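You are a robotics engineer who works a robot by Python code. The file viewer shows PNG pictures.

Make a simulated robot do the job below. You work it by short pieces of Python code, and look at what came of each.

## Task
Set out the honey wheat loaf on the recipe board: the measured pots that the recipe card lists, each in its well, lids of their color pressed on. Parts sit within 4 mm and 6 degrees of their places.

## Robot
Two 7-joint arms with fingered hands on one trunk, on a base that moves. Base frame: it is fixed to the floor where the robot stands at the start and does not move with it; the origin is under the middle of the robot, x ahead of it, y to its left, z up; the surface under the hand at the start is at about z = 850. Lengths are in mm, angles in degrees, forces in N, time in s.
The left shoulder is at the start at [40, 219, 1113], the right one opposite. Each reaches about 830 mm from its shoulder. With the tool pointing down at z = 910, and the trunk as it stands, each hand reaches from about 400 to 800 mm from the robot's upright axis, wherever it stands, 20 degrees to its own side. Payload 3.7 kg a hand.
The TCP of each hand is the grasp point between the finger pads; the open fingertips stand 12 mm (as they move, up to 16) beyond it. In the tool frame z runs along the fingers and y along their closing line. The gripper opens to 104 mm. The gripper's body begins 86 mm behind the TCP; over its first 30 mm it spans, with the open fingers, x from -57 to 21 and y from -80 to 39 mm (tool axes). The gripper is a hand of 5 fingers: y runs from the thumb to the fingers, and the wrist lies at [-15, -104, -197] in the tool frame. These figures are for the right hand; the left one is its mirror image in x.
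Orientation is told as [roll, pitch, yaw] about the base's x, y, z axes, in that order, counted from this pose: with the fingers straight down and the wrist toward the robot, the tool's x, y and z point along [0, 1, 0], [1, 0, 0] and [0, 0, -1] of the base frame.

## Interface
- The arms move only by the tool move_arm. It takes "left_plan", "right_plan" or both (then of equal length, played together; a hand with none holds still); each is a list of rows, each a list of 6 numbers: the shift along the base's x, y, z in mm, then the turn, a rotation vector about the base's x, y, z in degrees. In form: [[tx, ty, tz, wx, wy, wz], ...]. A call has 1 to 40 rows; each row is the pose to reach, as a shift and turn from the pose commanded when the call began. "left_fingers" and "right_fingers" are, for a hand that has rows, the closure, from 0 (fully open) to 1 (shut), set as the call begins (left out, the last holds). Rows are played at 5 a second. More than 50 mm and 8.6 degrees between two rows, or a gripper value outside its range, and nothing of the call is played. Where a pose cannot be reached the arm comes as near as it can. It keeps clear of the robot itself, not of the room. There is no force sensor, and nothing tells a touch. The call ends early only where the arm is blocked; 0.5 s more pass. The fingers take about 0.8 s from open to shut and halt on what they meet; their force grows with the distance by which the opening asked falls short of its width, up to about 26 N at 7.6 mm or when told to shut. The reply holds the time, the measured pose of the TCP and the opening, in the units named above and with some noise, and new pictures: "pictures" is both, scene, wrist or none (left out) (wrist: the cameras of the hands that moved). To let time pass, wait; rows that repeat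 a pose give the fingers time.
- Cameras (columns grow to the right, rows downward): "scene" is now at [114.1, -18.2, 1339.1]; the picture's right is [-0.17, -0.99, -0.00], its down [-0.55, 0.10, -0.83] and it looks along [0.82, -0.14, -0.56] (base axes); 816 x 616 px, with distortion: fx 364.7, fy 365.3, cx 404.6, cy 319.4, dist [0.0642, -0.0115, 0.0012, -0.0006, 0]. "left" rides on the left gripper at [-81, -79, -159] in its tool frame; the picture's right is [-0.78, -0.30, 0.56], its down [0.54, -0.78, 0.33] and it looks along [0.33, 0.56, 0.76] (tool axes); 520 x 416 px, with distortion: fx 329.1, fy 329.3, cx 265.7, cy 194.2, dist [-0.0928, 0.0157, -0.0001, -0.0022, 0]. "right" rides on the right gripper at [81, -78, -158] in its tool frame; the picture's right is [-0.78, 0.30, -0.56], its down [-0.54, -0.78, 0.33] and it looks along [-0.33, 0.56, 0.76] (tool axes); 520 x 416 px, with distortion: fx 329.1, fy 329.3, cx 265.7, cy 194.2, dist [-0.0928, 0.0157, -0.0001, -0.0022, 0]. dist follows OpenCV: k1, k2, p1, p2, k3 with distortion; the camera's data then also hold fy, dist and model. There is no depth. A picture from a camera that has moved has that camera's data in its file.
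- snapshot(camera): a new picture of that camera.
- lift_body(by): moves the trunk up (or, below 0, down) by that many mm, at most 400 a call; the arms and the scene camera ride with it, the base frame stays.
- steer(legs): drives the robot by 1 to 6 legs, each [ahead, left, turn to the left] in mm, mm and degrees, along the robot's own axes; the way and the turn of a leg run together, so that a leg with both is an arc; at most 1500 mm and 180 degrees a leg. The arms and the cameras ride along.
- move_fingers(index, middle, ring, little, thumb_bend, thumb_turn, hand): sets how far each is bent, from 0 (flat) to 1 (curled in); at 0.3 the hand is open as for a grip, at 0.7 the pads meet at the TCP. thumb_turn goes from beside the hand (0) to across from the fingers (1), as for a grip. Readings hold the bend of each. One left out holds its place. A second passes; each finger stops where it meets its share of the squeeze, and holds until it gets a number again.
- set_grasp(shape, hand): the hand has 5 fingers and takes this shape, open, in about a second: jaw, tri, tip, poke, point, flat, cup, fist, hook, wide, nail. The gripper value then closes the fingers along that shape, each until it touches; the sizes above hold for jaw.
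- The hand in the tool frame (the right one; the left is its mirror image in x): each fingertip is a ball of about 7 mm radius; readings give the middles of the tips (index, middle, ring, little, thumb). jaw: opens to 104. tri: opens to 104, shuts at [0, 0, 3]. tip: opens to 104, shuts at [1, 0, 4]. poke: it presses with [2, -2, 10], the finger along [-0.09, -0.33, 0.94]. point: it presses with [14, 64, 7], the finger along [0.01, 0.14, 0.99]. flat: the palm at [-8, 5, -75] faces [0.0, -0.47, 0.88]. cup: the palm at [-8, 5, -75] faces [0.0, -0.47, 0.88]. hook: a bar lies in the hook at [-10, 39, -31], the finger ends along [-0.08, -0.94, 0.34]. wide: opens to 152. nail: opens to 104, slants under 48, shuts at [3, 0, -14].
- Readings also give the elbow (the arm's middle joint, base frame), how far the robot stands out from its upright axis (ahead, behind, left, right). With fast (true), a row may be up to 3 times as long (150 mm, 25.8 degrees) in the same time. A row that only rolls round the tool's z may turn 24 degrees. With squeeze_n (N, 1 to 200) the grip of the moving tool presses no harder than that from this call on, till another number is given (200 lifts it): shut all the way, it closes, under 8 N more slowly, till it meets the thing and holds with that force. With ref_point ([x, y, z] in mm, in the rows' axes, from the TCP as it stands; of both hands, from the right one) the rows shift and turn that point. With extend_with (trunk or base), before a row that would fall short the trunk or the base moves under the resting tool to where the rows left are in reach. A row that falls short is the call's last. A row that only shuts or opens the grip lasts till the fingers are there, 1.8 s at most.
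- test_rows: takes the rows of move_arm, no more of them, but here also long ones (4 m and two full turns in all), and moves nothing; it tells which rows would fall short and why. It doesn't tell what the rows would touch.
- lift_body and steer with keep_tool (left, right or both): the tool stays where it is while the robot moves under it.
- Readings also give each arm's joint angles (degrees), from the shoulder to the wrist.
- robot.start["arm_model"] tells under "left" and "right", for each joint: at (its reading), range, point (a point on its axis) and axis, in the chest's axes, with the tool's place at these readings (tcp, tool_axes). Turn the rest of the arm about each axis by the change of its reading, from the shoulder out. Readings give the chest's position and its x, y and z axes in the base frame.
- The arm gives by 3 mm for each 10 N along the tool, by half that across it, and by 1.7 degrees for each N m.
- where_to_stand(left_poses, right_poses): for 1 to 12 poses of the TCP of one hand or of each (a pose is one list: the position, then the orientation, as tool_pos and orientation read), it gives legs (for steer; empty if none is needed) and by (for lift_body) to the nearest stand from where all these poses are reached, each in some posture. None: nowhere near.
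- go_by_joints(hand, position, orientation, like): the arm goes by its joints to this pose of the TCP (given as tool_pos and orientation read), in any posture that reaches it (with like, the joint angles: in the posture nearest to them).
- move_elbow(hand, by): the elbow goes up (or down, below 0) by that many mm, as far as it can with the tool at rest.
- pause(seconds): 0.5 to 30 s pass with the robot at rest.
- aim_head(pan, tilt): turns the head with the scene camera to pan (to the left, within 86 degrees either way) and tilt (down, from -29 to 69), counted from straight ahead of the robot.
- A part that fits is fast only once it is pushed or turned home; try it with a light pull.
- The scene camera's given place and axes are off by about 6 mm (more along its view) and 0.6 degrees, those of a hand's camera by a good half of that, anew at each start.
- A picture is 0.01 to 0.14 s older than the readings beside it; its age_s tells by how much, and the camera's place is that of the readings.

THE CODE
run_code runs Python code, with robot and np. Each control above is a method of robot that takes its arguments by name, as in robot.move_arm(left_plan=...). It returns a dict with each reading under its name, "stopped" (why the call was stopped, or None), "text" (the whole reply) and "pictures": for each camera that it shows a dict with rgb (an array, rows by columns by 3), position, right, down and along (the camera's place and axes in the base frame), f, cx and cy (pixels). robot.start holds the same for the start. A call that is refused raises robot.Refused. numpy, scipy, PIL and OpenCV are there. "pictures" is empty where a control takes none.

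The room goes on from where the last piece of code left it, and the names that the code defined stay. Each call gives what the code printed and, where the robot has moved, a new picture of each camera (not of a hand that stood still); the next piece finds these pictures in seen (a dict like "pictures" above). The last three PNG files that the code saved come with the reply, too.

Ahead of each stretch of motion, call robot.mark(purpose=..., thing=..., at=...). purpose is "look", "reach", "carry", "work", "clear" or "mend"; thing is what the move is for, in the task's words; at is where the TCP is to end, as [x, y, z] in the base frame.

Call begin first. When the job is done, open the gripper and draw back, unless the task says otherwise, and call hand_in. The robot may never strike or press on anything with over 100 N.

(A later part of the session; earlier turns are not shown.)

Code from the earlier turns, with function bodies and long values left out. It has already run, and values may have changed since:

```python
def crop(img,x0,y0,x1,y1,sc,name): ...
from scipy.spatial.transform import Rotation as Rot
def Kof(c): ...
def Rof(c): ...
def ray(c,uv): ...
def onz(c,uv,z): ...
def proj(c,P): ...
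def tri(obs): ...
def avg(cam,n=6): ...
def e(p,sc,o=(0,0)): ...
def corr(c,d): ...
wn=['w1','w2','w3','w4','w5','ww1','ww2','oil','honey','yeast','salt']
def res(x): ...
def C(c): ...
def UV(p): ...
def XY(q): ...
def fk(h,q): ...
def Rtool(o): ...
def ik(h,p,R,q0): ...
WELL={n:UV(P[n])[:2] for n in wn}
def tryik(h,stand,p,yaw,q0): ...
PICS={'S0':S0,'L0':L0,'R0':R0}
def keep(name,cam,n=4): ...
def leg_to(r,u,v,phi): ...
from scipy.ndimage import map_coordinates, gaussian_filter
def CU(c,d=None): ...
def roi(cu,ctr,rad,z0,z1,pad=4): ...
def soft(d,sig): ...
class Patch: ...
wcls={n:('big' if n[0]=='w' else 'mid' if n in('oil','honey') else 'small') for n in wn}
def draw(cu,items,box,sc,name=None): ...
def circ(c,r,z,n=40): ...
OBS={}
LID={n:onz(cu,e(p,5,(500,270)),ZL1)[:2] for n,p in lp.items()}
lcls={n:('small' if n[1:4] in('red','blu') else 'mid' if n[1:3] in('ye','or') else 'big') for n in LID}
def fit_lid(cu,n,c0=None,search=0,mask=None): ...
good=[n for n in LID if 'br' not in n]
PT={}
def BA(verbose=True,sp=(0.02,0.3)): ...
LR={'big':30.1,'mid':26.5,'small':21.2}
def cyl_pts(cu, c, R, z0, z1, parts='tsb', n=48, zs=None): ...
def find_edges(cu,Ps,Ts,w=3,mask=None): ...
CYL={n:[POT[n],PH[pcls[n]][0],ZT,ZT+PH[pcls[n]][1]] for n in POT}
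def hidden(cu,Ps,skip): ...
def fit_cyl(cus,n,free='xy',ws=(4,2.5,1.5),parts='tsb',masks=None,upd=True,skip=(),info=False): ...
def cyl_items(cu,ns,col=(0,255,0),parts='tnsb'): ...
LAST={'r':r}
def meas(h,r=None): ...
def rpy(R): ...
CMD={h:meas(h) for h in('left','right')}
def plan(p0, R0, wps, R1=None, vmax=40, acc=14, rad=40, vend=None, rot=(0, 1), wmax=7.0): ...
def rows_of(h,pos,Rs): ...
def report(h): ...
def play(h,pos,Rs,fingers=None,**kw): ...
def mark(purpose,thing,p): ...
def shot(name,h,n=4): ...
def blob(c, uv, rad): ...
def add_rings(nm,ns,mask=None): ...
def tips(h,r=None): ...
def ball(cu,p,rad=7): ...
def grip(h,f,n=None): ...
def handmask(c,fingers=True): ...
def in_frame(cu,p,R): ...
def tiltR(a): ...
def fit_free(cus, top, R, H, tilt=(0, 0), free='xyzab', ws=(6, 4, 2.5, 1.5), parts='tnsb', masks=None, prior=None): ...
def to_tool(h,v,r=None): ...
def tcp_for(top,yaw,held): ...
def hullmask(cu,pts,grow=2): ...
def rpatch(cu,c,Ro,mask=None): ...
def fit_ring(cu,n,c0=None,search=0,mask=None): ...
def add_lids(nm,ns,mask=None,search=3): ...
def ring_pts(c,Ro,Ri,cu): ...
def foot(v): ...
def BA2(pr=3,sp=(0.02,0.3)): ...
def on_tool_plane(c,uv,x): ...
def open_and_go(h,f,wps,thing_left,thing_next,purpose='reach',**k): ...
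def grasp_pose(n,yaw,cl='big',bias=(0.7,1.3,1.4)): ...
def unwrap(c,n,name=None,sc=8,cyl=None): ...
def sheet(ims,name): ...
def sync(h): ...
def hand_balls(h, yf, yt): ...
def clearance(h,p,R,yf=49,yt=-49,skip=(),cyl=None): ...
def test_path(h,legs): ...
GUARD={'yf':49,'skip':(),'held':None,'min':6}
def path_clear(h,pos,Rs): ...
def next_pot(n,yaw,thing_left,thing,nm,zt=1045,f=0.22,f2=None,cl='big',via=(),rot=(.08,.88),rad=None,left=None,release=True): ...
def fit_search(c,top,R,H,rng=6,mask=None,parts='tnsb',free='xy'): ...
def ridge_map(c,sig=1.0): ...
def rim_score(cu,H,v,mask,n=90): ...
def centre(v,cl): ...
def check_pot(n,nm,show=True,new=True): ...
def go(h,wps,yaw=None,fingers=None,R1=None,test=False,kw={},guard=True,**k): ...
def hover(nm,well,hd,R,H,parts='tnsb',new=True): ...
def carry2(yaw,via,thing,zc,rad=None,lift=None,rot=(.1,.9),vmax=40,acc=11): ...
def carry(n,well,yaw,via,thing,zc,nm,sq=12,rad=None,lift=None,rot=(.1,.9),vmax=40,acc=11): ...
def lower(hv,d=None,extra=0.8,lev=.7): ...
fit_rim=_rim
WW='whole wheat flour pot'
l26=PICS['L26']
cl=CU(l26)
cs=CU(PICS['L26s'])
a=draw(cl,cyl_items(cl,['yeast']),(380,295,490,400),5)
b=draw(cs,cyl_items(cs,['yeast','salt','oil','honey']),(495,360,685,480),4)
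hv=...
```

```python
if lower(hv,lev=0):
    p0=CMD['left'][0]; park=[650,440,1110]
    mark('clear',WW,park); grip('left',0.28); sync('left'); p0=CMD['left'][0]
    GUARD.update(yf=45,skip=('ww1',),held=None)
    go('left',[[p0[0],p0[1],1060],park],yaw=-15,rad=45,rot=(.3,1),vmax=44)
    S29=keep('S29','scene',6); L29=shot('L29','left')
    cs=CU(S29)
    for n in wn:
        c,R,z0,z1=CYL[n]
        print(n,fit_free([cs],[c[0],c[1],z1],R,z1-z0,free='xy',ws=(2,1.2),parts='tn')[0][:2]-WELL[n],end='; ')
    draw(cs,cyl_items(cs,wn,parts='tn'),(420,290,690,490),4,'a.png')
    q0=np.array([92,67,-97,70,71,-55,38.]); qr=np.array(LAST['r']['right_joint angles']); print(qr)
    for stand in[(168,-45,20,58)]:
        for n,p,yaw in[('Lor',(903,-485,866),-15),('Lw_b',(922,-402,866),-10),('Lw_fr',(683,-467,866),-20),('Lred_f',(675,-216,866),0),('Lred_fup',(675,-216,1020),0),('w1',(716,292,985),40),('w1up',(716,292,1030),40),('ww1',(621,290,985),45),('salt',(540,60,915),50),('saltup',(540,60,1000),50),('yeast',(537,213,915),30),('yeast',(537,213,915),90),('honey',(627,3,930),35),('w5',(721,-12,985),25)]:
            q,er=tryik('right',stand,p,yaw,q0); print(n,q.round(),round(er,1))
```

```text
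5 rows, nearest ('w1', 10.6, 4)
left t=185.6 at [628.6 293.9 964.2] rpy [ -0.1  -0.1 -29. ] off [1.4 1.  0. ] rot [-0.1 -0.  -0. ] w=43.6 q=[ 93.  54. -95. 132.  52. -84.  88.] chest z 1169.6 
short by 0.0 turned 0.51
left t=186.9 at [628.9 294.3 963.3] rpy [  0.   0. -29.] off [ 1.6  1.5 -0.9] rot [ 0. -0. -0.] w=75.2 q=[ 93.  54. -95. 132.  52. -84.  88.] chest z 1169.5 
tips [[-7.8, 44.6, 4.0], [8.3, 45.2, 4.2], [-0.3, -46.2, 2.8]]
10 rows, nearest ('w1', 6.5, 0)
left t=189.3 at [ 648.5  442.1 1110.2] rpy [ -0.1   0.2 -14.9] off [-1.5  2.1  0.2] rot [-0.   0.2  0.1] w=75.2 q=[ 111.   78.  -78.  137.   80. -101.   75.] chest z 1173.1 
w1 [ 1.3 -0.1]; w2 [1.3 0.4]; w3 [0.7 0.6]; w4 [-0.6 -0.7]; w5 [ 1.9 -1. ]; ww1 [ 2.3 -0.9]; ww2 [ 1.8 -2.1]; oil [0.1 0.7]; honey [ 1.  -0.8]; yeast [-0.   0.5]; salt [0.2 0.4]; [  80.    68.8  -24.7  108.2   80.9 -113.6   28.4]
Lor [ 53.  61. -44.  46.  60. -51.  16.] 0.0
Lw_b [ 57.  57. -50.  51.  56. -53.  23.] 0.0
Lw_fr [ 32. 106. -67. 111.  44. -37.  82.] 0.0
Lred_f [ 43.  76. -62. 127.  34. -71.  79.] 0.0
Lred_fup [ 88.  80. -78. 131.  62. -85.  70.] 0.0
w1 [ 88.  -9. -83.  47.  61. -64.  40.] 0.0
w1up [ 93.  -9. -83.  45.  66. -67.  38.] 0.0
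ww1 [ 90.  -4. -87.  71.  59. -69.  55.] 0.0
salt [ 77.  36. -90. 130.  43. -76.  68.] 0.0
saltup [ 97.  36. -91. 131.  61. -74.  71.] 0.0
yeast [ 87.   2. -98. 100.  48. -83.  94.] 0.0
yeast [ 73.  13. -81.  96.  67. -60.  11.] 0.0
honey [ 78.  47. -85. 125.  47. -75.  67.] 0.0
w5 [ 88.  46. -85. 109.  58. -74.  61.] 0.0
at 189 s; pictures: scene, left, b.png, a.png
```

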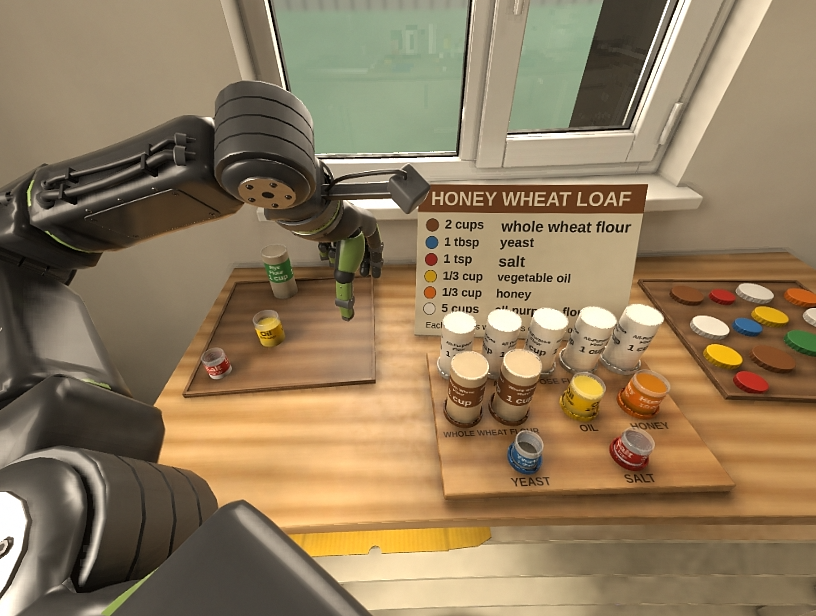

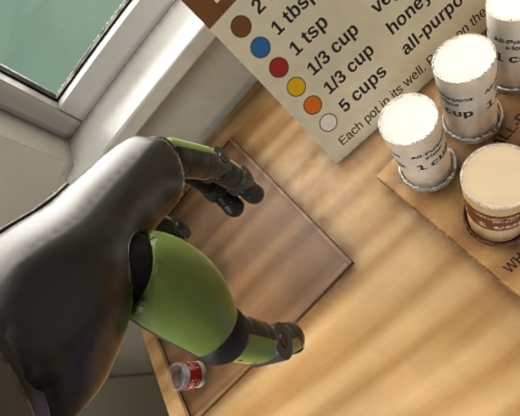

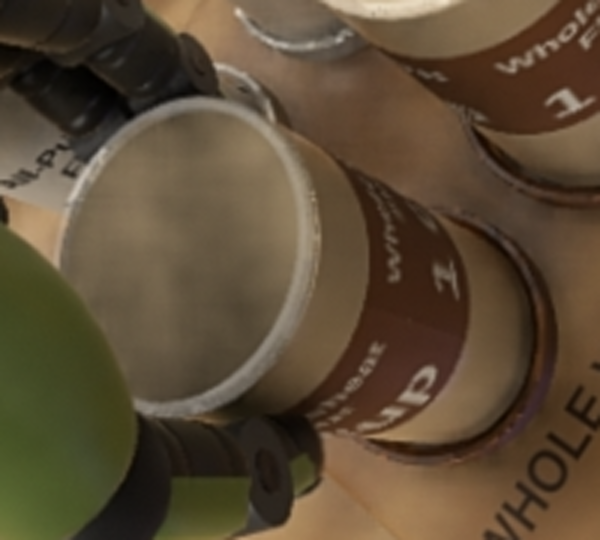

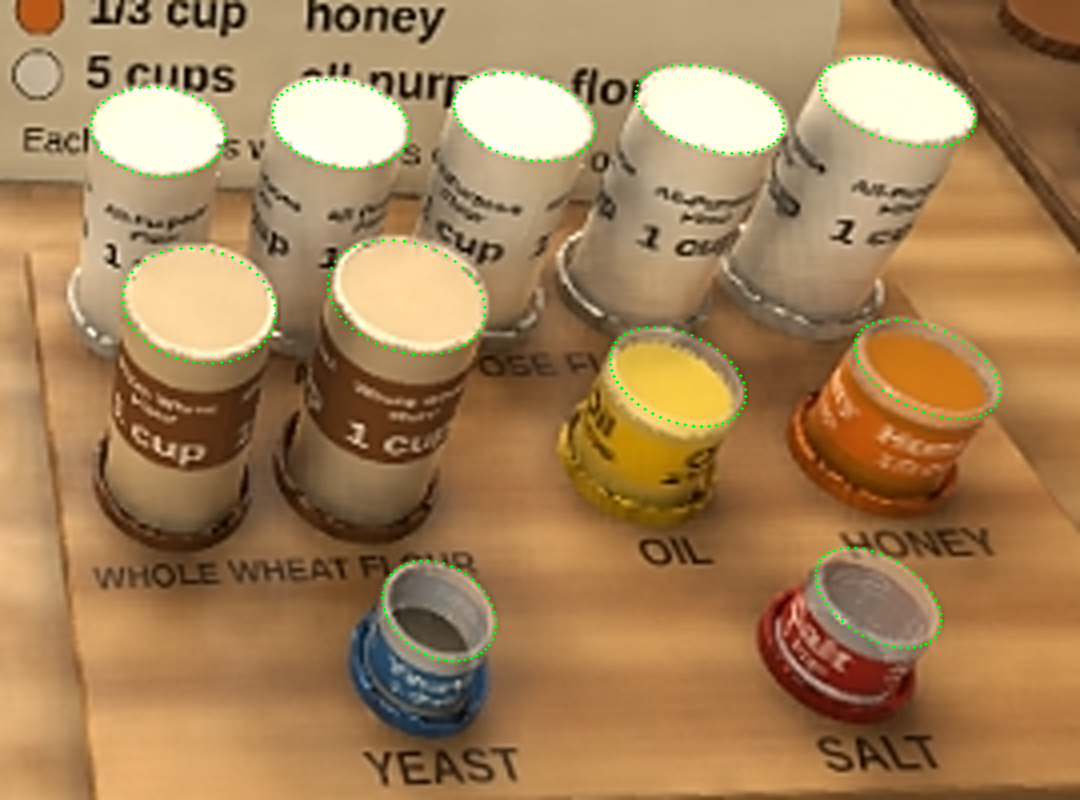

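```python
for n in wn:
    c,R,z0,z1=CYL[n]; yf=R+2.5+7+6
    print(n,[(y,clearance('right',np.r_[c,z1+3],Rtool([0,0,y]),yf,-yf,(n,))[0][1]) for y in(0,10,20,30,40,50,60,75,90,105,120)])
c=CYL['yeast'][0]
for yaw in(20,30,40,90):
    for lean in(10,20):
        R=Rtool([0,0,yaw]); R=Rot.from_rotvec(np.radians(lean)*R[:,1]).as_matrix()@R; R2=Rot.from_rotvec(-2*np.radians(lean)*R[:,1]).as_matrix()@R
        print(yaw,lean,clearance('right',np.r_[c,918],R,34,-34,('yeast',))[0],clearance('right',np.r_[c,918],R2,34,-34,('yeast',))[0])
LC={n:[LID[n],LR[lcls[n]],857,867] for n in LID}
for n in LID:
    yf=LR[lcls[n]]+7+6
    print(n,LID[n],[(y,clearance('right',np.r_[LID[n],869],Rtool([0,0,y]),yf,-yf,(n,),LC)[0][1]) for y in(-45,-30,-15,0,15,30,45)])
```

```text
w1 [(0, 14.8), (10, 15.8), (20, 19.1), (30, 24.2), (40, 24.1), (50, 16.7), (60, 9.9), (75, 1.5), (90, -2.2), (105, 0.6), (120, 8.5)]
w2 [(0, 14.8), (10, 15.8), (20, 19.0), (30, 22.7), (40, 15.0), (50, 8.0), (60, 2.3), (75, -2.8), (90, -2.2), (105, -3.0), (120, 1.2)]
w3 [(0, 40.9), (10, 37.9), (20, 30.4), (30, 22.6), (40, 15.0), (50, 7.9), (60, 2.2), (75, -2.9), (90, -2.1), (105, -3.1), (120, 1.2)]
w4 [(0, 41.1), (10, 38.1), (20, 30.6), (30, 22.8), (40, 15.2), (50, 8.1), (60, 2.3), (75, -2.8), (90, -2.3), (105, -3.0), (120, 1.2)]
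w5 [(0, 45.1), (10, 37.8), (20, 30.2), (30, 22.5), (40, 14.8), (50, 7.7), (60, 2.0), (75, -3.0), (90, -1.4), (105, -3.1), (120, 1.2)]
ww1 [(0, 15.3), (10, 13.9), (20, 14.6), (30, 17.7), (40, 22.8), (50, 16.7), (60, 9.9), (75, 1.5), (90, -2.2), (105, 0.6), (120, 8.4)]
ww2 [(0, 15.2), (10, 13.9), (20, 14.6), (30, 17.7), (40, 15.0), (50, 8.0), (60, 2.2), (75, -2.9), (90, -1.4), (105, -3.1), (120, 1.2)]
oil [(0, 16.4), (10, 16.8), (20, 17.2), (30, 17.0), (40, 14.6), (50, 14.8), (60, 17.6), (75, 18.1), (90, 15.7), (105, 19.3), (120, 26.5)]
honey [(0, 10.2), (10, 11.1), (20, 14.7), (30, 18.0), (40, 12.9), (50, 10.0), (60, 9.9), (75, 14.5), (90, 21.1), (105, 20.2), (120, 23.6)]
yeast [(0, 1.8), (10, 0.3), (20, 1.2), (30, 5.1), (40, 5.7), (50, -0.2), (60, -3.3), (75, -1.4), (90, 7.1), (105, 11.6), (120, 13.7)]
salt [(0, 19.0), (10, 17.3), (20, 18.0), (30, 17.6), (40, 17.5), (50, 19.8), (60, 24.2), (75, 33.2), (90, 34.1), (105, 36.0), (120, 38.5)]
20 10 ('ww2', -1.1) ('ww2', 4.6)
20 20 ('ww2', -2.6) ('ww2', 8.3)
30 10 ('ww2', 1.0) ('ww2', 9.9)
30 20 ('ww2', -2.4) ('ww2', 12.5)
40 10 ('ww2', 2.1) ('ww2', 11.0)
40 20 ('ww2', -1.3) ('ww2', 17.2)
90 10 ('ww2', -3.3) ('ww2', 16.3)
90 20 ('ww2', -11.9) ('ww2', 26.1)
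Lbr_b [ 919.  -254.4] [(-45, 18.0), (-30, 26.2), (-15, 21.6), (0, 22.1), (15, 27.4), (30, 28.9), (45, 17.6)]
Lred_b [ 911.2 -325.9] [(-45, 6.6), (-30, 14.6), (-15, 24.3), (0, 24.6), (15, 17.9), (30, 11.3), (45, 2.9)]
Lw_b [ 922.3 -402.3] [(-45, 13.4), (-30, 6.9), (-15, 5.5), (0, 9.6), (15, 18.1), (30, 28.9), (45, 18.7)]
Lor [ 902.9 -485.4] [(-45, 8.0), (-30, -0.2), (-15, -4.8), (0, -3.8), (15, 2.3), (30, 11.1), (45, 9.5)]
Lw_l [ 816.2 -238.6] [(-45, 14.0), (-30, 7.8), (-15, 6.4), (0, 10.6), (15, 19.1), (30, 20.5), (45, 20.0)]
Lblue [ 813.8 -309.5] [(-45, 0.6), (-30, 5.3), (-15, 13.5), (0, 16.1), (15, 20.9), (30, 13.3), (45, 4.3)]
Lyel_b [ 843.4 -375.5] [(-45, 5.4), (-30, 3.0), (-15, 3.8), (0, 1.3), (15, 1.9), (30, 7.0), (45, 12.4)]
Lw_r [ 832.  -472.8] [(-45, 1.7), (-30, -4.9), (-15, -5.2), (0, -6.0), (15, -3.2), (30, 4.8), (45, 15.8)]
Lyel_f [ 736.5 -211.3] [(-45, 6.3), (-30, 4.0), (-15, -0.9), (0, -5.9), (15, -4.3), (30, 2.9), (45, 12.5)]
Lbr_f [ 727.2 -291. ] [(-45, 18.1), (-30, 14.7), (-15, 15.0), (0, 14.1), (15, 17.3), (30, 21.1), (45, 10.6)]
Lgreen [ 765.9 -383.3] [(-45, 17.2), (-30, 7.0), (-15, -0.7), (0, -3.5), (15, -0.7), (30, 1.5), (45, 9.2)]
Lred_f [ 674.7 -215.7] [(-45, 4.1), (-30, -3.1), (-15, -7.1), (0, -6.0), (15, -7.2), (30, -5.9), (45, -0.5)]
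Lw_f [ 688.7 -382.2] [(-45, 8.3), (-30, -0.3), (-15, -4.3), (0, -2.6), (15, -4.2), (30, 0.4), (45, 9.5)]
Lw_fr [ 682.7 -467.4] [(-45, 27.4), (-30, 38.9), (-15, 50.3), (0, 45.9), (15, 35.6), (30, 23.9), (45, 13.2)]
at 189 s; pictures: none, as the robot has not moved
```

```python
lg=leg_to(LAST['r'],164,-42,20); print(lg)
mark('reach','white lid',[677,-274,1200])
r=robot.steer(legs=[lg]); print(r['stopped'],r['robot x, y, heading'],UV(list(r['robot x, y, heading'][:2])+[0]))
r=robot.aim_head(pan=-16,tilt=43)
r=robot.set_grasp(shape='tri',hand='right'); LAST['r']=r
CMD={h:meas(h) for h in('left','right')}; report('right'); report('left'); print(r['right_fingertips'])
S30=keep('S30','scene',6); R30=shot('R30','right',6)
```

```text
[56.72207768458669, -458.0879740751421, 56.33765364766885]
None [146.2, -79.3, 3.4] [161.8 -38.6   0. ]
right t=194.8 at [ 661.3 -274.7 1211.6] rpy [ 0.   0.1 18.7] off [0. 0. 0.] rot [0. 0. 0.] w=101.8 q=[  80.   69.  -25.  108.   81. -114.   28.] chest z 1173.5 
left t=194.8 at [ 402.5  372.5 1109.5] rpy [-0.1  0.2 39.9] off [0. 0. 0.] rot [0. 0. 0.] w=75.2 q=[ 111.   78.  -78.  137.   80. -101.   75.] chest z 1173.5 
[[9.6, 58.5, 3.2], [-9.1, 59.0, 3.6], [-24.7, -8.1, -49.9], [-37.2, -8.9, -55.8], [0.1, -59.0, 2.6]]
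at 195 s; pictures: scene, right, left
```

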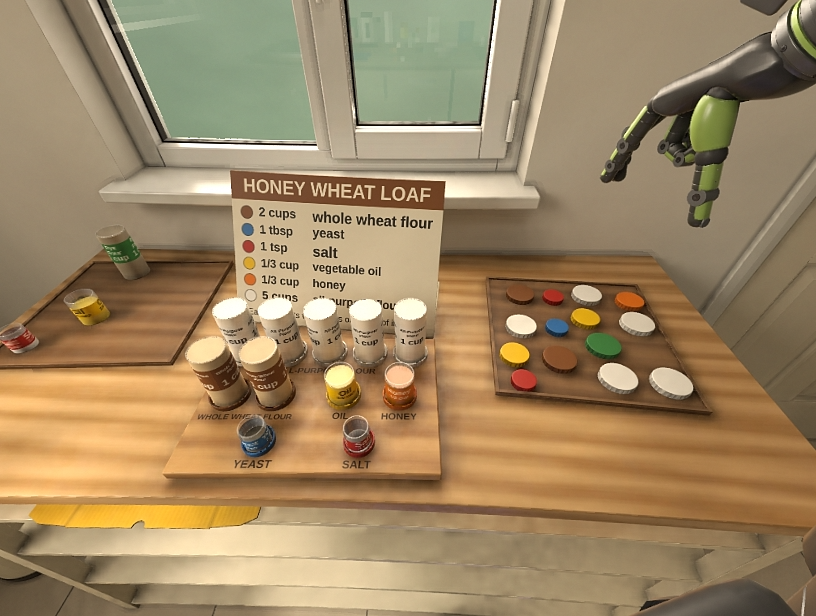

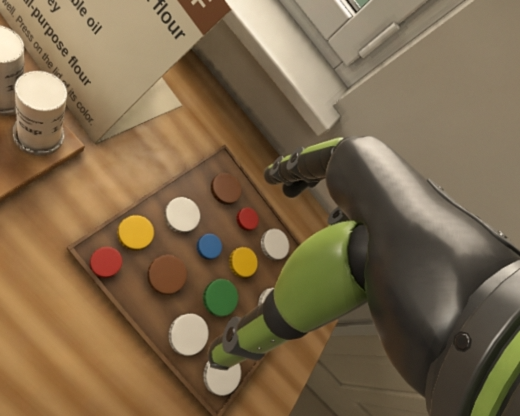

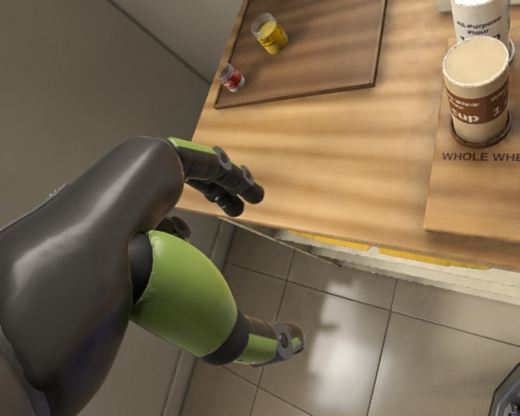

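```python
add_lids('S30',good,search=3); add_lids('R30',['Lw_l','Lyel_f','Lred_f','Lblue','Lyel_b','Lgreen','Lw_f','Lred_b','Lw_b'],search=6)
for n in('dw','do','dy'):
    if n!='dw': OBS['S30',n]=blob(S30,proj(CU(S30),PT[n])[0],6.4)[0]
for nm in('S29','S30','R30','L10','L12','L29'):
    c=PICS[nm]; cu=CU(c)
    for n in {'S29':['w5','w4','w3','w1'],'S30':['w5','w4','w3','w1'],'R30':['w5'],'L10':['w5'],'L12':['w4'],'L29':['w1']}[nm]:
        v,q,g=fit_free([cu],[*WELL[n],983.5],27.6,112,free='xyr',ws=(4,2,1.2),parts='tn'); OBS[nm,'top'+n]=proj(cu,v[:3])[0]; print(nm,n,v[:2]-WELL[n],v[5].round(1),q,end=' | ')
print()
o,nms=BA(False)
print({n:PT[n] for n in PT if n in LID or n[:3]=='top' or n in('w5','w1')})
cs=CU(S30); cr=CU(R30)
TR=np.array([tri([(cs,a),(cr,b)])[0] for a,b in(((496,393),(68.5,248)),((486.5,277),(224,146)))]); print(TR)
TRAY=onz(cs,[(496,393),(711,410),(640,283),(486.5,277)],TR[:,2].mean()); print(TRAY)
crop(S30['rgb'],475,265,725,420,4,'a.png')
```

```text
S30 Lred_b:[-2.2  0.3]/5 Lw_b:[-2.9  1.4]/12 Lor:[-3.4  1.6]/13 Lw_l:[-2.1  0.8]/10 Lblue:[-1.9  0.6]/6 Lyel_b:[-2.4  1.4]/11 Lw_r:[-3.4  2. ]/13 Lyel_f:[-1.2  0.8]/11 Lgreen:[-1.3  0.8]/6 Lred_f:[-1.5  0.5]/12 Lw_f:[-2.2  1.6]/12 Lw_fr:[-3.1  2.5]/12
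R30 Lw_l:[-2.2  1.2]/5 Lyel_f:[-1.5  1. ]/5 Lred_f:[-1.6  0.4]/7 Lblue:[-2.2  1.1]/3 Lyel_b:[-2.6  1.9]/6 Lgreen:[-1.9  1.1]/3 Lw_f:[-2.4  2. ]/6 Lred_b:[-2.3  0.7]/3 Lw_b:[-3.1  1.8]/5
S29 w5 [ 1.7 -0.9] 27.5 (51, 62, 0.16) | S29 w4 [-0.6 -0.7] 27.4 (61, 64, 0.09) | S29 w3 [0.7 0.5] 27.3 (60, 64, 0.14) | S29 w1 [ 0.8 -0.3] 27.1 (59, 63, 0.14) | S30 w5 [ 2.2 -0. ] 27.7 (58, 63, 0.15) | S30 w4 [-1.2 -0. ] 27.2 (55, 64, 0.12) | S30 w3 [0.4 1.4] 27.6 (58, 63, 0.19) | S30 w1 [0.2 0.6] 26.9 (54, 63, 0.19) | R30 w5 [1.7 0.5] 27.6 (61, 64, 0.09) | L10 w5 [ 1.9 -0.1] 27.3 (39, 60, 0.24) | L12 w4 [ 0.3 -0.7] 27.7 (44, 64, 0.29) | L29 w1 [2.7 0.4] 27.7 (55, 63, 0.21) | 
scene [0.14, -0.23, 0.66, -1.34, 2.74, -10.96] +- [0.06, 0.04, 0.03, 0.61, 1.46, 1.29]
left [-0.19, 0.35, 0.13, 4.61, -2.59, 3.4] +- [0.04, 0.05, 0.05, 1.1, 0.8, 1.47]
right [-0.23, -0.02, 0.03, 1.61, -1.31, -7.12] +- [0.07, 0.09, 0.06, 1.33, 1.02, 1.56]
{'L0': 0.09, 'L10': 0.03, 'L12': 0.07, 'L2': 0.08, 'L29': 0.17, 'L3': 0.1, 'L4': 0.14, 'L5': 0.17, 'L6': 0.17, 'L7': 0.1, 'R0': 0.1, 'R3': 0.08, 'R30': 0.07, 'S0': 0.08, 'S1': 0.1, 'S2': 0.09, 'S29': 0.11, 'S3': 0.07, 'S30': 0.1, 'S4': 0.07, 'S6': 0.06, 'S7': 0.08}
{'Lblue': array([ 810.6, -308.3,  865.8]), 'Lgreen': array([ 763. , -381.7,  865.8]), 'Lor': array([ 897.9, -483. ,  865.8]), 'Lred_b': array([ 907.9, -325. ,  865.6]), 'Lred_f': array([ 672.5, -215. ,  865.6]), 'Lw_b': array([ 917.9, -400.3,  865.8]), 'Lw_f': array([ 685.5, -379.9,  865.9]), 'Lw_fr': array([ 678.7, -464.2,  865.8]), 'Lw_l': array([ 813. , -237.5,  865.9]), 'Lw_r': array([ 827.3, -470.2,  865.8]), 'Lyel_b': array([ 839.6, -373.6,  866. ]), 'Lyel_f': array([ 734.2, -210.3,  865.9]), 'w1': array([715.8, 291.7, 876.1]), 'w5': array([721.1, -12.2, 876. ]), 'topw1': array([717.3, 292.2, 984.2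]), 'topw3': array([719. , 140.9, 984.8]), 'topw4': array([719.6,  63.4, 984.4]), 'topw5': array([722.4, -12. , 985.1])}
[[ 651.2 -166.4  852.2]
 [ 983.9 -190.5  859.9]]
[[ 648.4 -165.5  856.1]
 [ 630.9 -506.7  856.1]
 [ 972.2 -539.8  856.1]
 [ 989.7 -191.4  856.1]]
at 195 s; pictures: a.png
```

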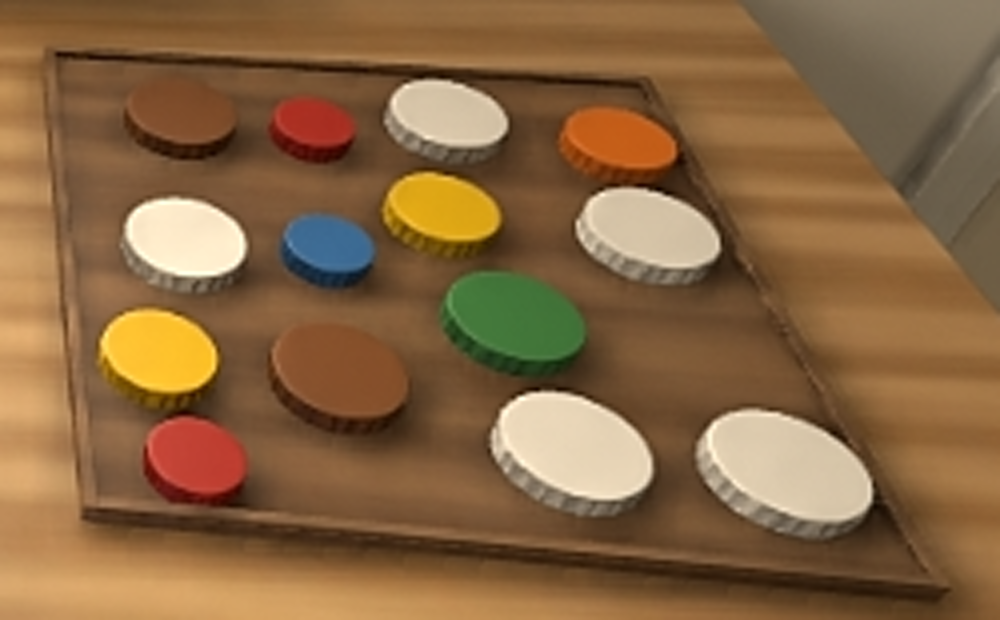

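```python
ZL0,ZL1=857.8,868.8; ZW=872.; ZB,ZR=871.8,880.3
for n in LID:
    LID[n]=PT[n][:2].copy() if n in PT else fit_lid(CU(R30),n,LID[n]+[-3,1],search=3)[0]
    CYL[n]=[LID[n].copy(),LR[lcls[n]],ZL0,ZL1]
print(LID['Lbr_b'],LID['Lbr_f'])
for n in wn:
    H={'big':112.4,'mid':58,'small':43.5}[wcls[n]]; CYL[n][2]=ZW; CYL[n][3]=ZW+H
    if 'top'+n in PT: CYL[n][0]=PT['top'+n][:2].copy()
c=LID['Lw_l']; tg=[c[0],c[1],900]
mark('reach','white lid',[c[0],c[1],869]); GUARD.update(yf=45,skip=('Lw_l',),held=None)
go('right',[[c[0],c[1],985],tg],yaw=25,fingers=0.27,rad=70,rot=(0,.8),vmax=44)
R31=shot('R31','right'); cr=CU(R31); m=handmask(R31)
v,q,g=fit_free([cr],[c[0],c[1],ZL1],30.1,11,free='xyrh',masks=[m],ws=(4,2.5,1.5)); print(v,q,to_tool('right',v)[0],LAST['r']['right_fingertips'])
T=tips('right'); im=dict(cr); im['rgb']=(cr['rgb']*(.6+.4*m[...,None])).astype(np.uint8)
draw(im,[(g[0][::2],(0,255,0))]+[(ball(cr,T[i]),(255,0,0)) for i in(0,1,4)],(130,130,380,380),4,'a.png');
```

```text
[ 917.4 -254.9] [ 726.  -290.7]
right t=198.3 at [ 811.9 -238.9  903.7] rpy [-0.2  0.1 24.8] off [-1.2 -1.4  3.7] rot [-0.2  0.  -0.2] w=74.2 q=[ 43.  61. -38.  90.  61. -62.  12.] chest z 1176.7 
[ 812.3 -236.8  868.8    0.     0.    29.7   12.3] (120, 121, 0.11) [ 1.8  1.3 34.9] [[9.4, 45.0, 4.4], [-9.6, 45.1, 4.3], [-24.9, -7.0, -54.9], [-35.6, -8.0, -61.5], [-0.3, -46.2, 2.5]]
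at 198 s; pictures: scene, right, a.png
```

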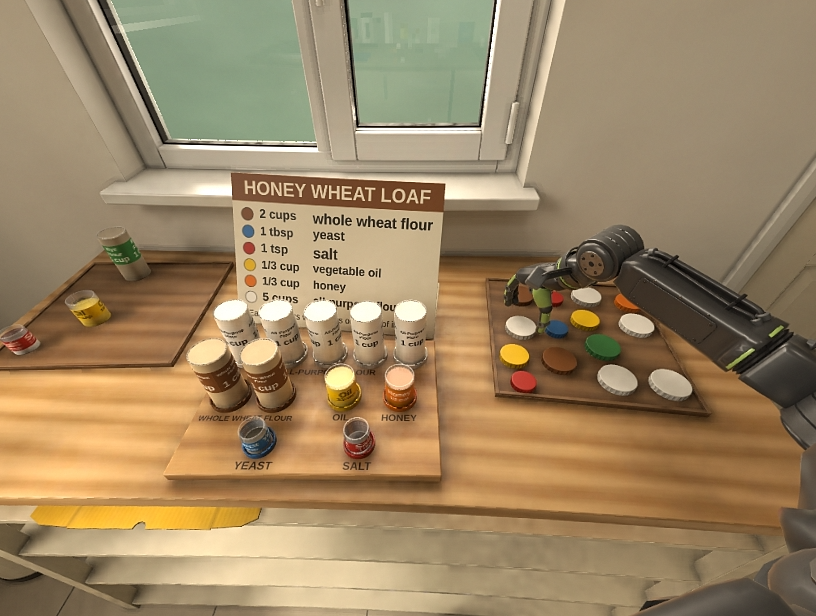

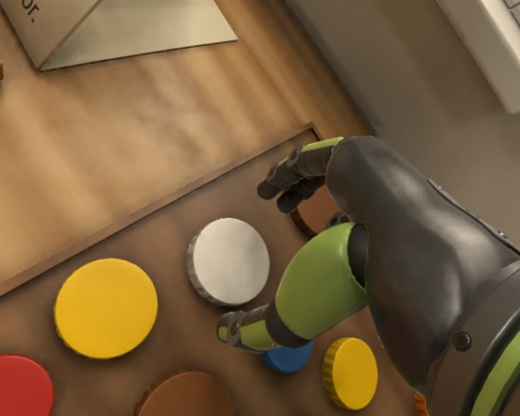

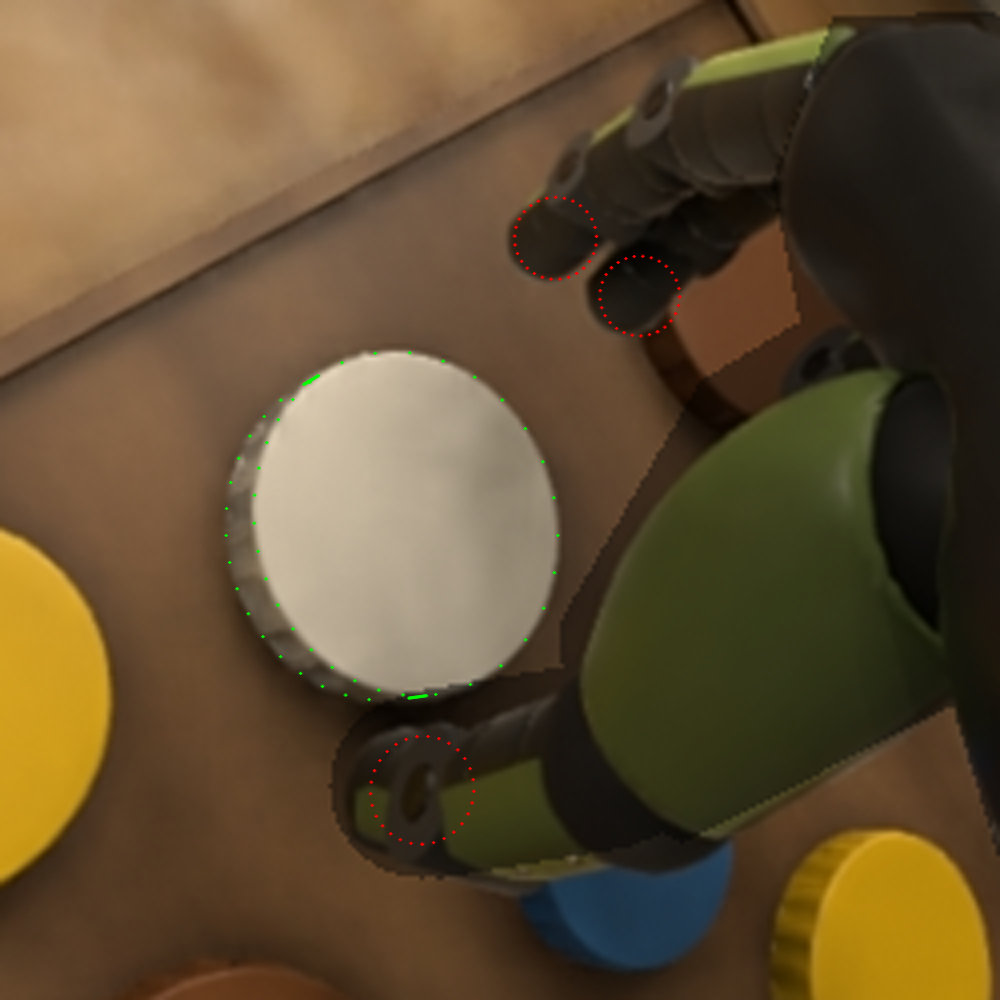

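```python
go('right',[[812.6,-237,869.8]],vmax=12,acc=6)
R32=shot('R32','right'); cr=CU(R32); m=handmask(R32)
v,q,g=fit_free([cr],[812.3,-236.8,ZL1],29.7,12,free='xy',masks=[m],ws=(4,2.5,1.5)); print(v,q,to_tool('right',v)[0],LAST['r']['right_fingertips'])
print(fit_free([cr,CU(R31),CU(R30)],[812.3,-236.8,ZL1],29.7,12,free='xyzrh',masks=[m,handmask(R31),None],ws=(2.5,1.5))[:2])
S32=keep('S32','scene',4)
sheet([draw(cr,[(g[0][::2],(0,255,0))],(170,150,340,370),4),draw(CU(S32),[],(480,270,600,380),7)],'a.png')
```

```text
5 rows, nearest ('Lbr_f', 17.6, 4)
right t=199.8 at [ 810.1 -238.   871. ] rpy [-0.2  0.  25. ] off [-2.5 -1.   1.2] rot [-0.2 -0.1 -0. ] w=74.2 q=[ 40.  60. -39.  88.  60. -58.  12.] chest z 1176.7 
[ 812.2 -236.3  868.8    0.     0.    29.7   12. ] (98, 108, 0.25) [0.7 2.6 2.2] [[9.4, 45.0, 4.4], [-9.6, 45.1, 4.3], [-24.9, -7.0, -54.9], [-35.6, -8.0, -61.5], [-0.3, -46.2, 2.5]]
(array([ 813.9, -237.3,  866.1,    0. ,    0. ,   30.1,   12.3]), (319, 380, 0.22))
at 200 s; pictures: scene, right, a.png
```

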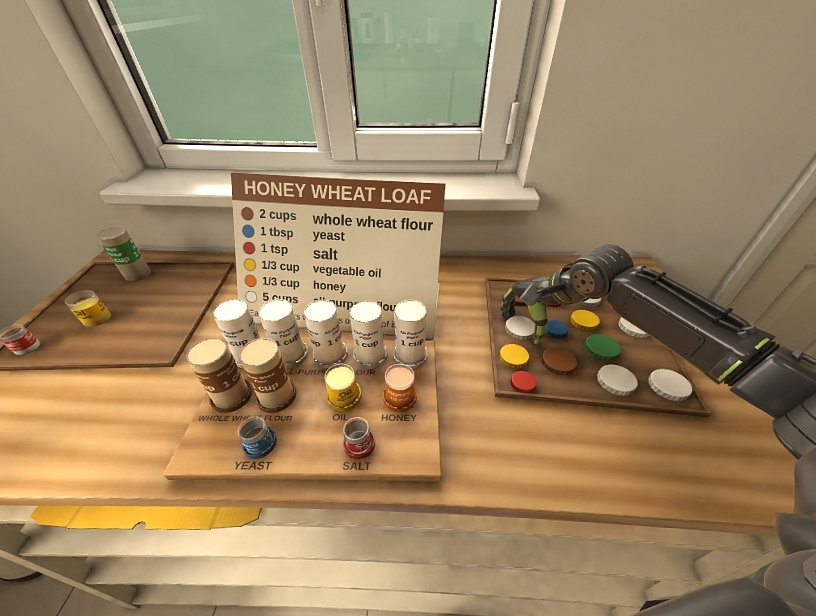

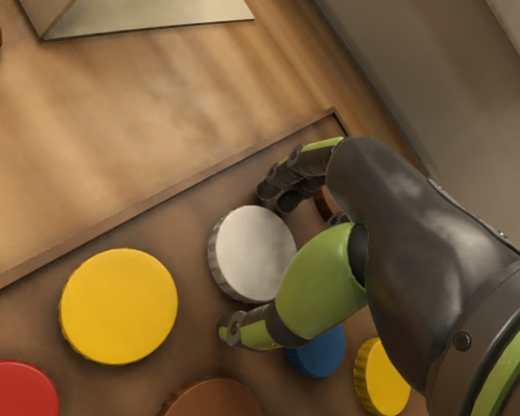

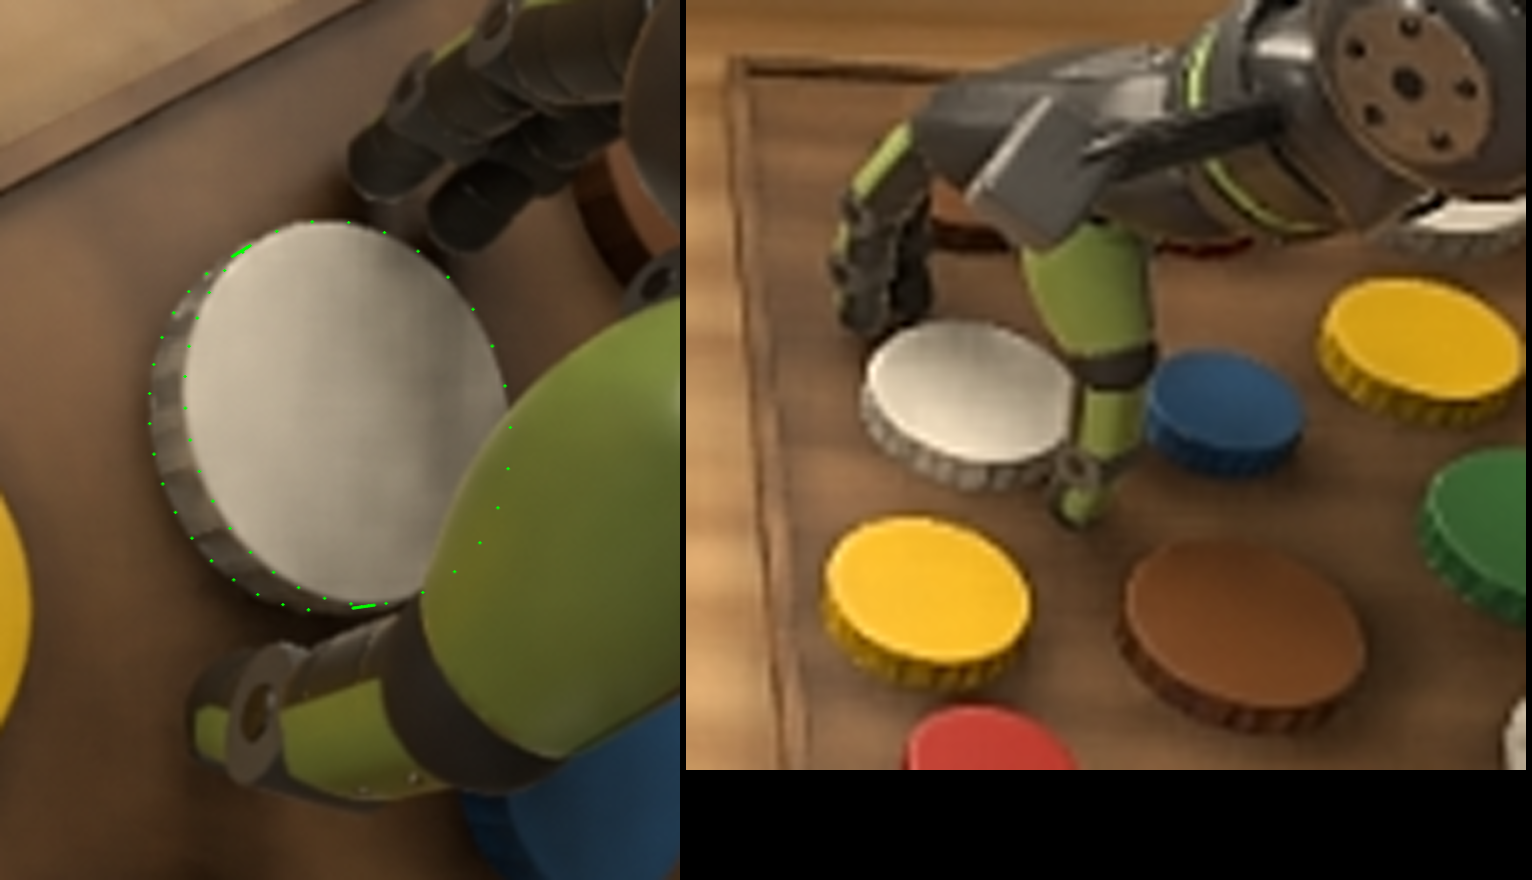

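```python
p0=CMD['right'][0]
go('right',[p0+[2,1.2,-3.6]],vmax=3,acc=3)
print(LAST['r']['right_fingertips'],LAST['r']['right_bend'])
R33=shot('R33','right'); cr=CU(R33); m=handmask(R33)
v,q,g=fit_free([cr],[812.3,-236.8,867.5],29.9,12,free='xy',masks=[m],ws=(4,2.5,1.5)); print(v,q,to_tool('right',v)[0])
```

```text
3 rows, nearest ('Lbr_f', 18.0, 0)
right t=200.5 at [ 811.4 -237.6  870.9] rpy [-0.2 -0.1 24.8] off [-3.2 -1.8  4.7] rot [-0.1 -0.2 -0.2] w=73.9 q=[ 40.  60. -39.  87.  60. -57.  12.] chest z 1176.7 
[[9.4, 45.0, 4.4], [-8.5, 43.9, 4.5], [-24.9, -7.0, -54.9], [-35.6, -8.0, -61.5], [-0.3, -46.2, 2.5]] [0.41, 0.41, 0.95, 0.96, 0.42, 0.99]
[ 813.8 -236.5  867.5    0.     0.    29.9   12. ] (102, 107, 0.17) [-0.   2.6  3.4]
at 200 s; pictures: scene
```

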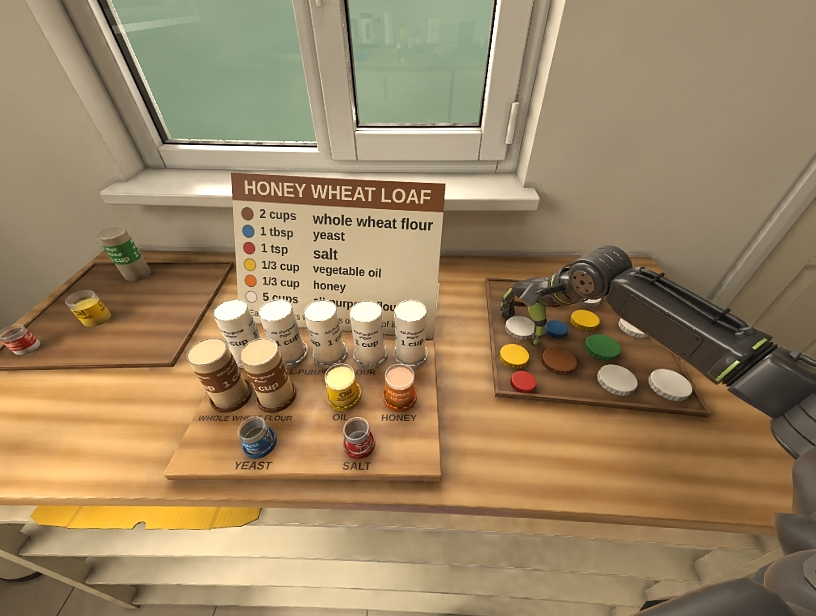

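```python
p0=CMD['right'][0]
mark('reach','white lid',[p0[0],p0[1],871])
play('right',[np.array([p0[0],p0[1],870.3])],[CMD['right'][1]])
grip('right',1,14)
R34=shot('R34','right'); cr=CU(R34); m=handmask(R34)
v,q,g=fit_search(R34,[812.3,-236.8,868.5],29.8,12,free='xyab'); print(v,q,to_tool('right',v)[0])
S34=keep('S34','scene',4)
sheet([draw(cr,[(g[0][::2],(0,255,0))],(170,150,340,370),4),draw(CU(S34),[],(490,285,580,365),8)],'a.png')
```

```text
right t=201.1 at [ 813.2 -236.8  871.8] rpy [-0.2  0.  24.9] off [-1.4 -1.   1.5] rot [-0.2 -0.1 -0.1] w=74.6 q=[ 41.  59. -39.  87.  60. -58.  12.] chest z 1176.7 
right t=202.4 at [ 813.1 -236.9  872.1] rpy [-0.2  0.  24.8] off [-1.5 -1.1  1.8] rot [-0.2 -0.1 -0.2] w=53.9 q=[ 41.  59. -39.  87.  60. -58.  12.] chest z 1176.7 
tips [[9.5, 34.2, 4.4], [-9.5, 34.2, 3.6], [0.8, -35.1, 2.5]]
[ 810.2 -237.1  868.5   -5.2   -9.7   29.8   12. ] (83, 92, 0.12) [ 1.1 -2.7  3.6]
at 202 s; pictures: scene, right, a.png
```

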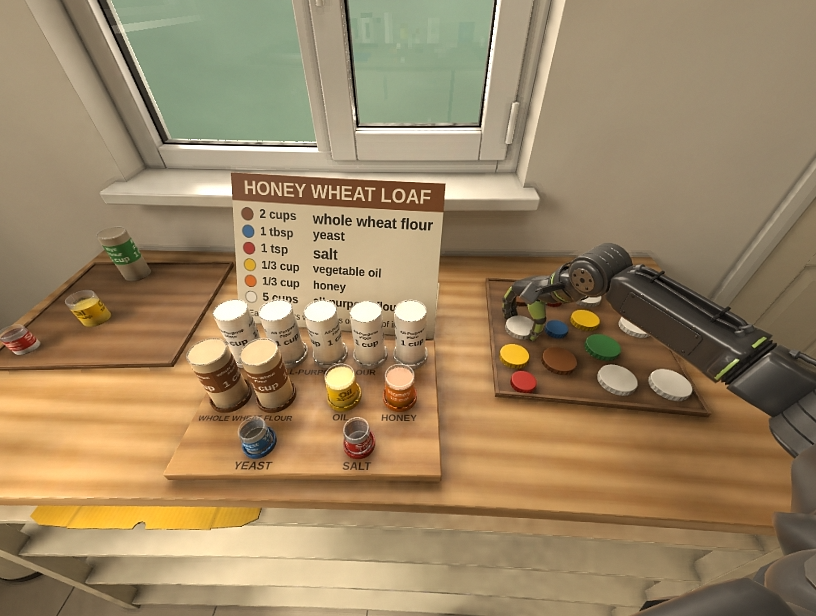

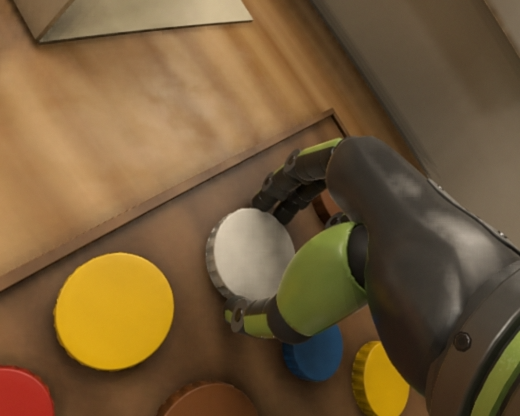

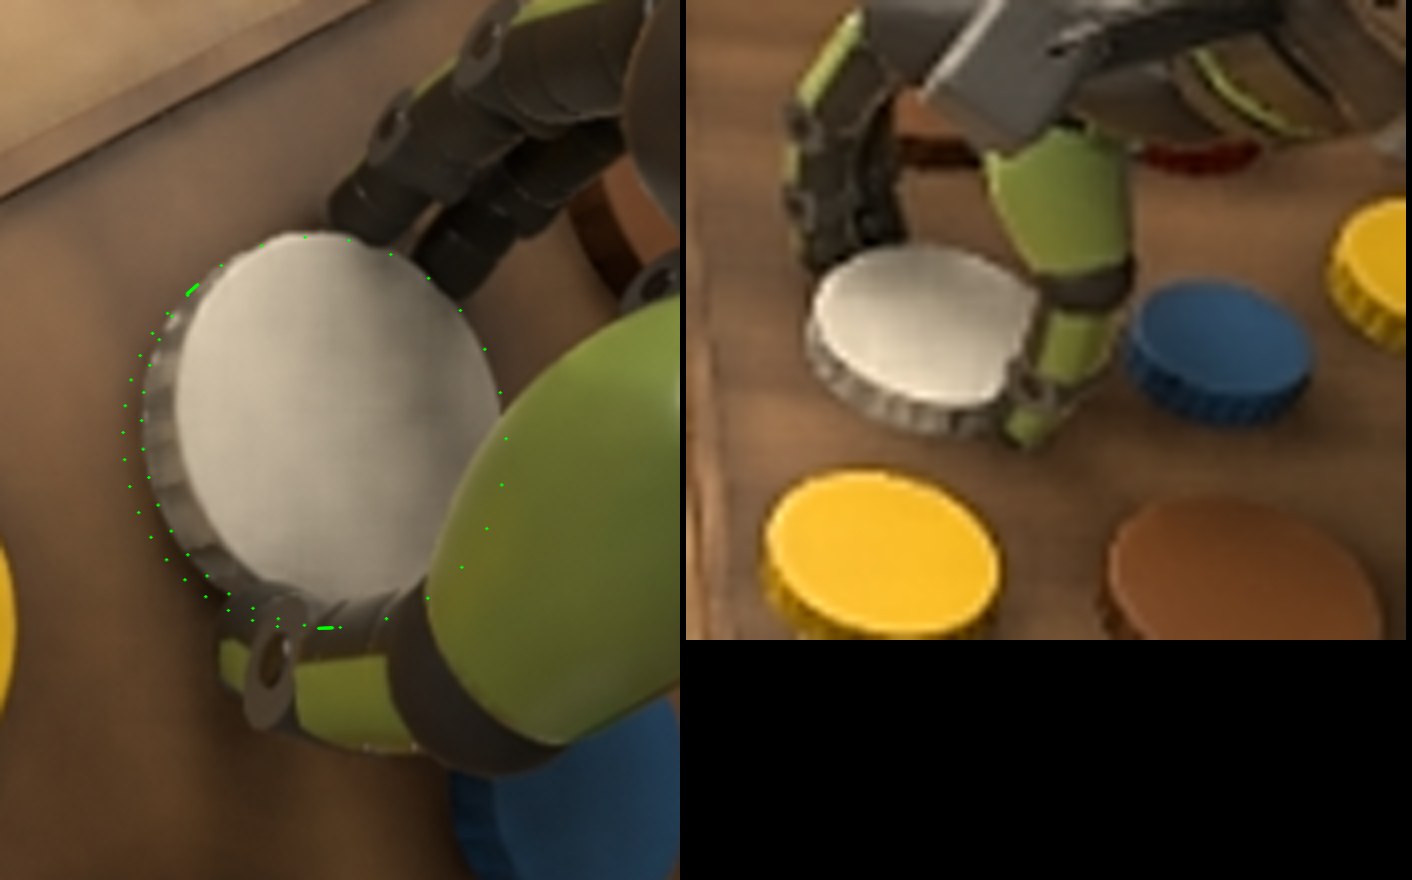

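```python
def edge_score(cu,Ps,Ts,mask):
    q=proj(cu,Ps); t=proj(cu,Ps+Ts*.3)-q; t/=np.linalg.norm(t,axis=1)[:,None]; nr=np.c_[-t[:,1],t[:,0]]
    if 'sm' not in cu: cu['sm']=gaussian_filter(np.sqrt(cu['rgb'].astype(float))*16,(.5,.5,0))
    f=lambda xy:np.stack([map_coordinates(cu['sm'][...,k],[xy[:,1],xy[:,0]],order=1,mode='nearest') for k in range(3)],-1)
    g=np.linalg.norm(f(q+.7*nr)-f(q-.7*nr),axis=1); w=map_coordinates(mask.astype(float),[q[:,1],q[:,0]],order=0,mode='nearest') if mask is not None else 1
    return float(np.sum(np.minimum(g,40)*w))
def fit_lid3(c,top,R,H=12,rng=5,free='xyab',mask=None,tilt=(0,0),extra=()):
    cu=CU(c); m=handmask(c) if mask is None else mask; Ro=tiltR(tilt)
    Ps,Ts,K=cyl_pts(in_frame(cu,np.array(top),Ro),np.zeros(2),R,-H,0,'tnb',n=48); Ps=Ps@Ro.T+top; Ts=Ts@Ro.T
    g=np.arange(-rng,rng+.1,.75); _,a,b=max((edge_score(cu,Ps+[a,b,0],Ts,m),a,b) for a in g for b in g)
    return fit_free([cu]+[CU(x) for x in extra],np.array(top)+[a,b,0],R,H,tilt,free=free,masks=[m]+[None]*len(extra),ws=(2.2,1.6,1.2),parts='tnb',prior=[.01,.01,.1,.05,.05,.1,.1])
v,q,g=fit_lid3(R34,[812.3,-236.8,868.5],29.8); print('on tray',v,q,to_tool('right',v)[0])
hd=to_tool('right',v)[0]
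CYL.pop('Lw_l'); p0=CMD['right'][0]; mark('carry','white lid',[722,-12,990])
GUARD.update(yf=36,skip=(),held=(hd,29.8,12))
go('right',[p0+[0,0,32]],vmax=9,acc=5)
print(LAST['r']['right_fingertips'])
R35=shot('R35','right'); p,R=meas('right'); S35=keep('S35','scene',4)
v,q,g=fit_lid3(R35,p+R@hd,29.8); print('lifted',v,q,to_tool('right',v)[0])
v2,q,g2=fit_lid3(R35,p+R@hd,29.8,free='xyzab'); print('lifted z free',v2,q,to_tool('right',v2)[0])
sheet([draw(CU(R35),[(g[0][::2],(0,255,0))],(185,175,315,345),4),draw(CU(S35),[],(490,275,580,355),8)],'a.png')
```

```text
on tray [ 813.8 -238.1  868.5   -0.6    0.4   29.8   12. ] (55, 59, 0.11) [-1.3  0.2  3.6]
6 rows, nearest ('load/Lblue', np.float64(20.5), 0)
right t=204.0 at [ 813.8 -237.7  904.6] rpy [-0.2  0.  24.8] off [-0.8 -1.9  2.3] rot [-0.2 -0.1 -0.2] w=51.2 q=[ 43.  61. -38.  89.  61. -62.  12.] chest z 1176.7 
[[9.1, 32.7, 4.3], [-8.5, 33.8, 3.6], [-24.8, -5.2, -65.1], [-37.5, -6.5, -69.6], [0.8, -35.1, 2.5]]
lifted [ 814.2 -238.1  901.    -1.3    0.5   29.8   12. ] (53, 55, 0.1) [-0.5  0.2  3.6]
lifted z free [ 813.5 -238.   902.2   -1.6    1.2   29.8   12. ] (52, 52, 0.1) [-0.2 -0.4  2.4]
at 204 s; pictures: scene, right, a.png
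```

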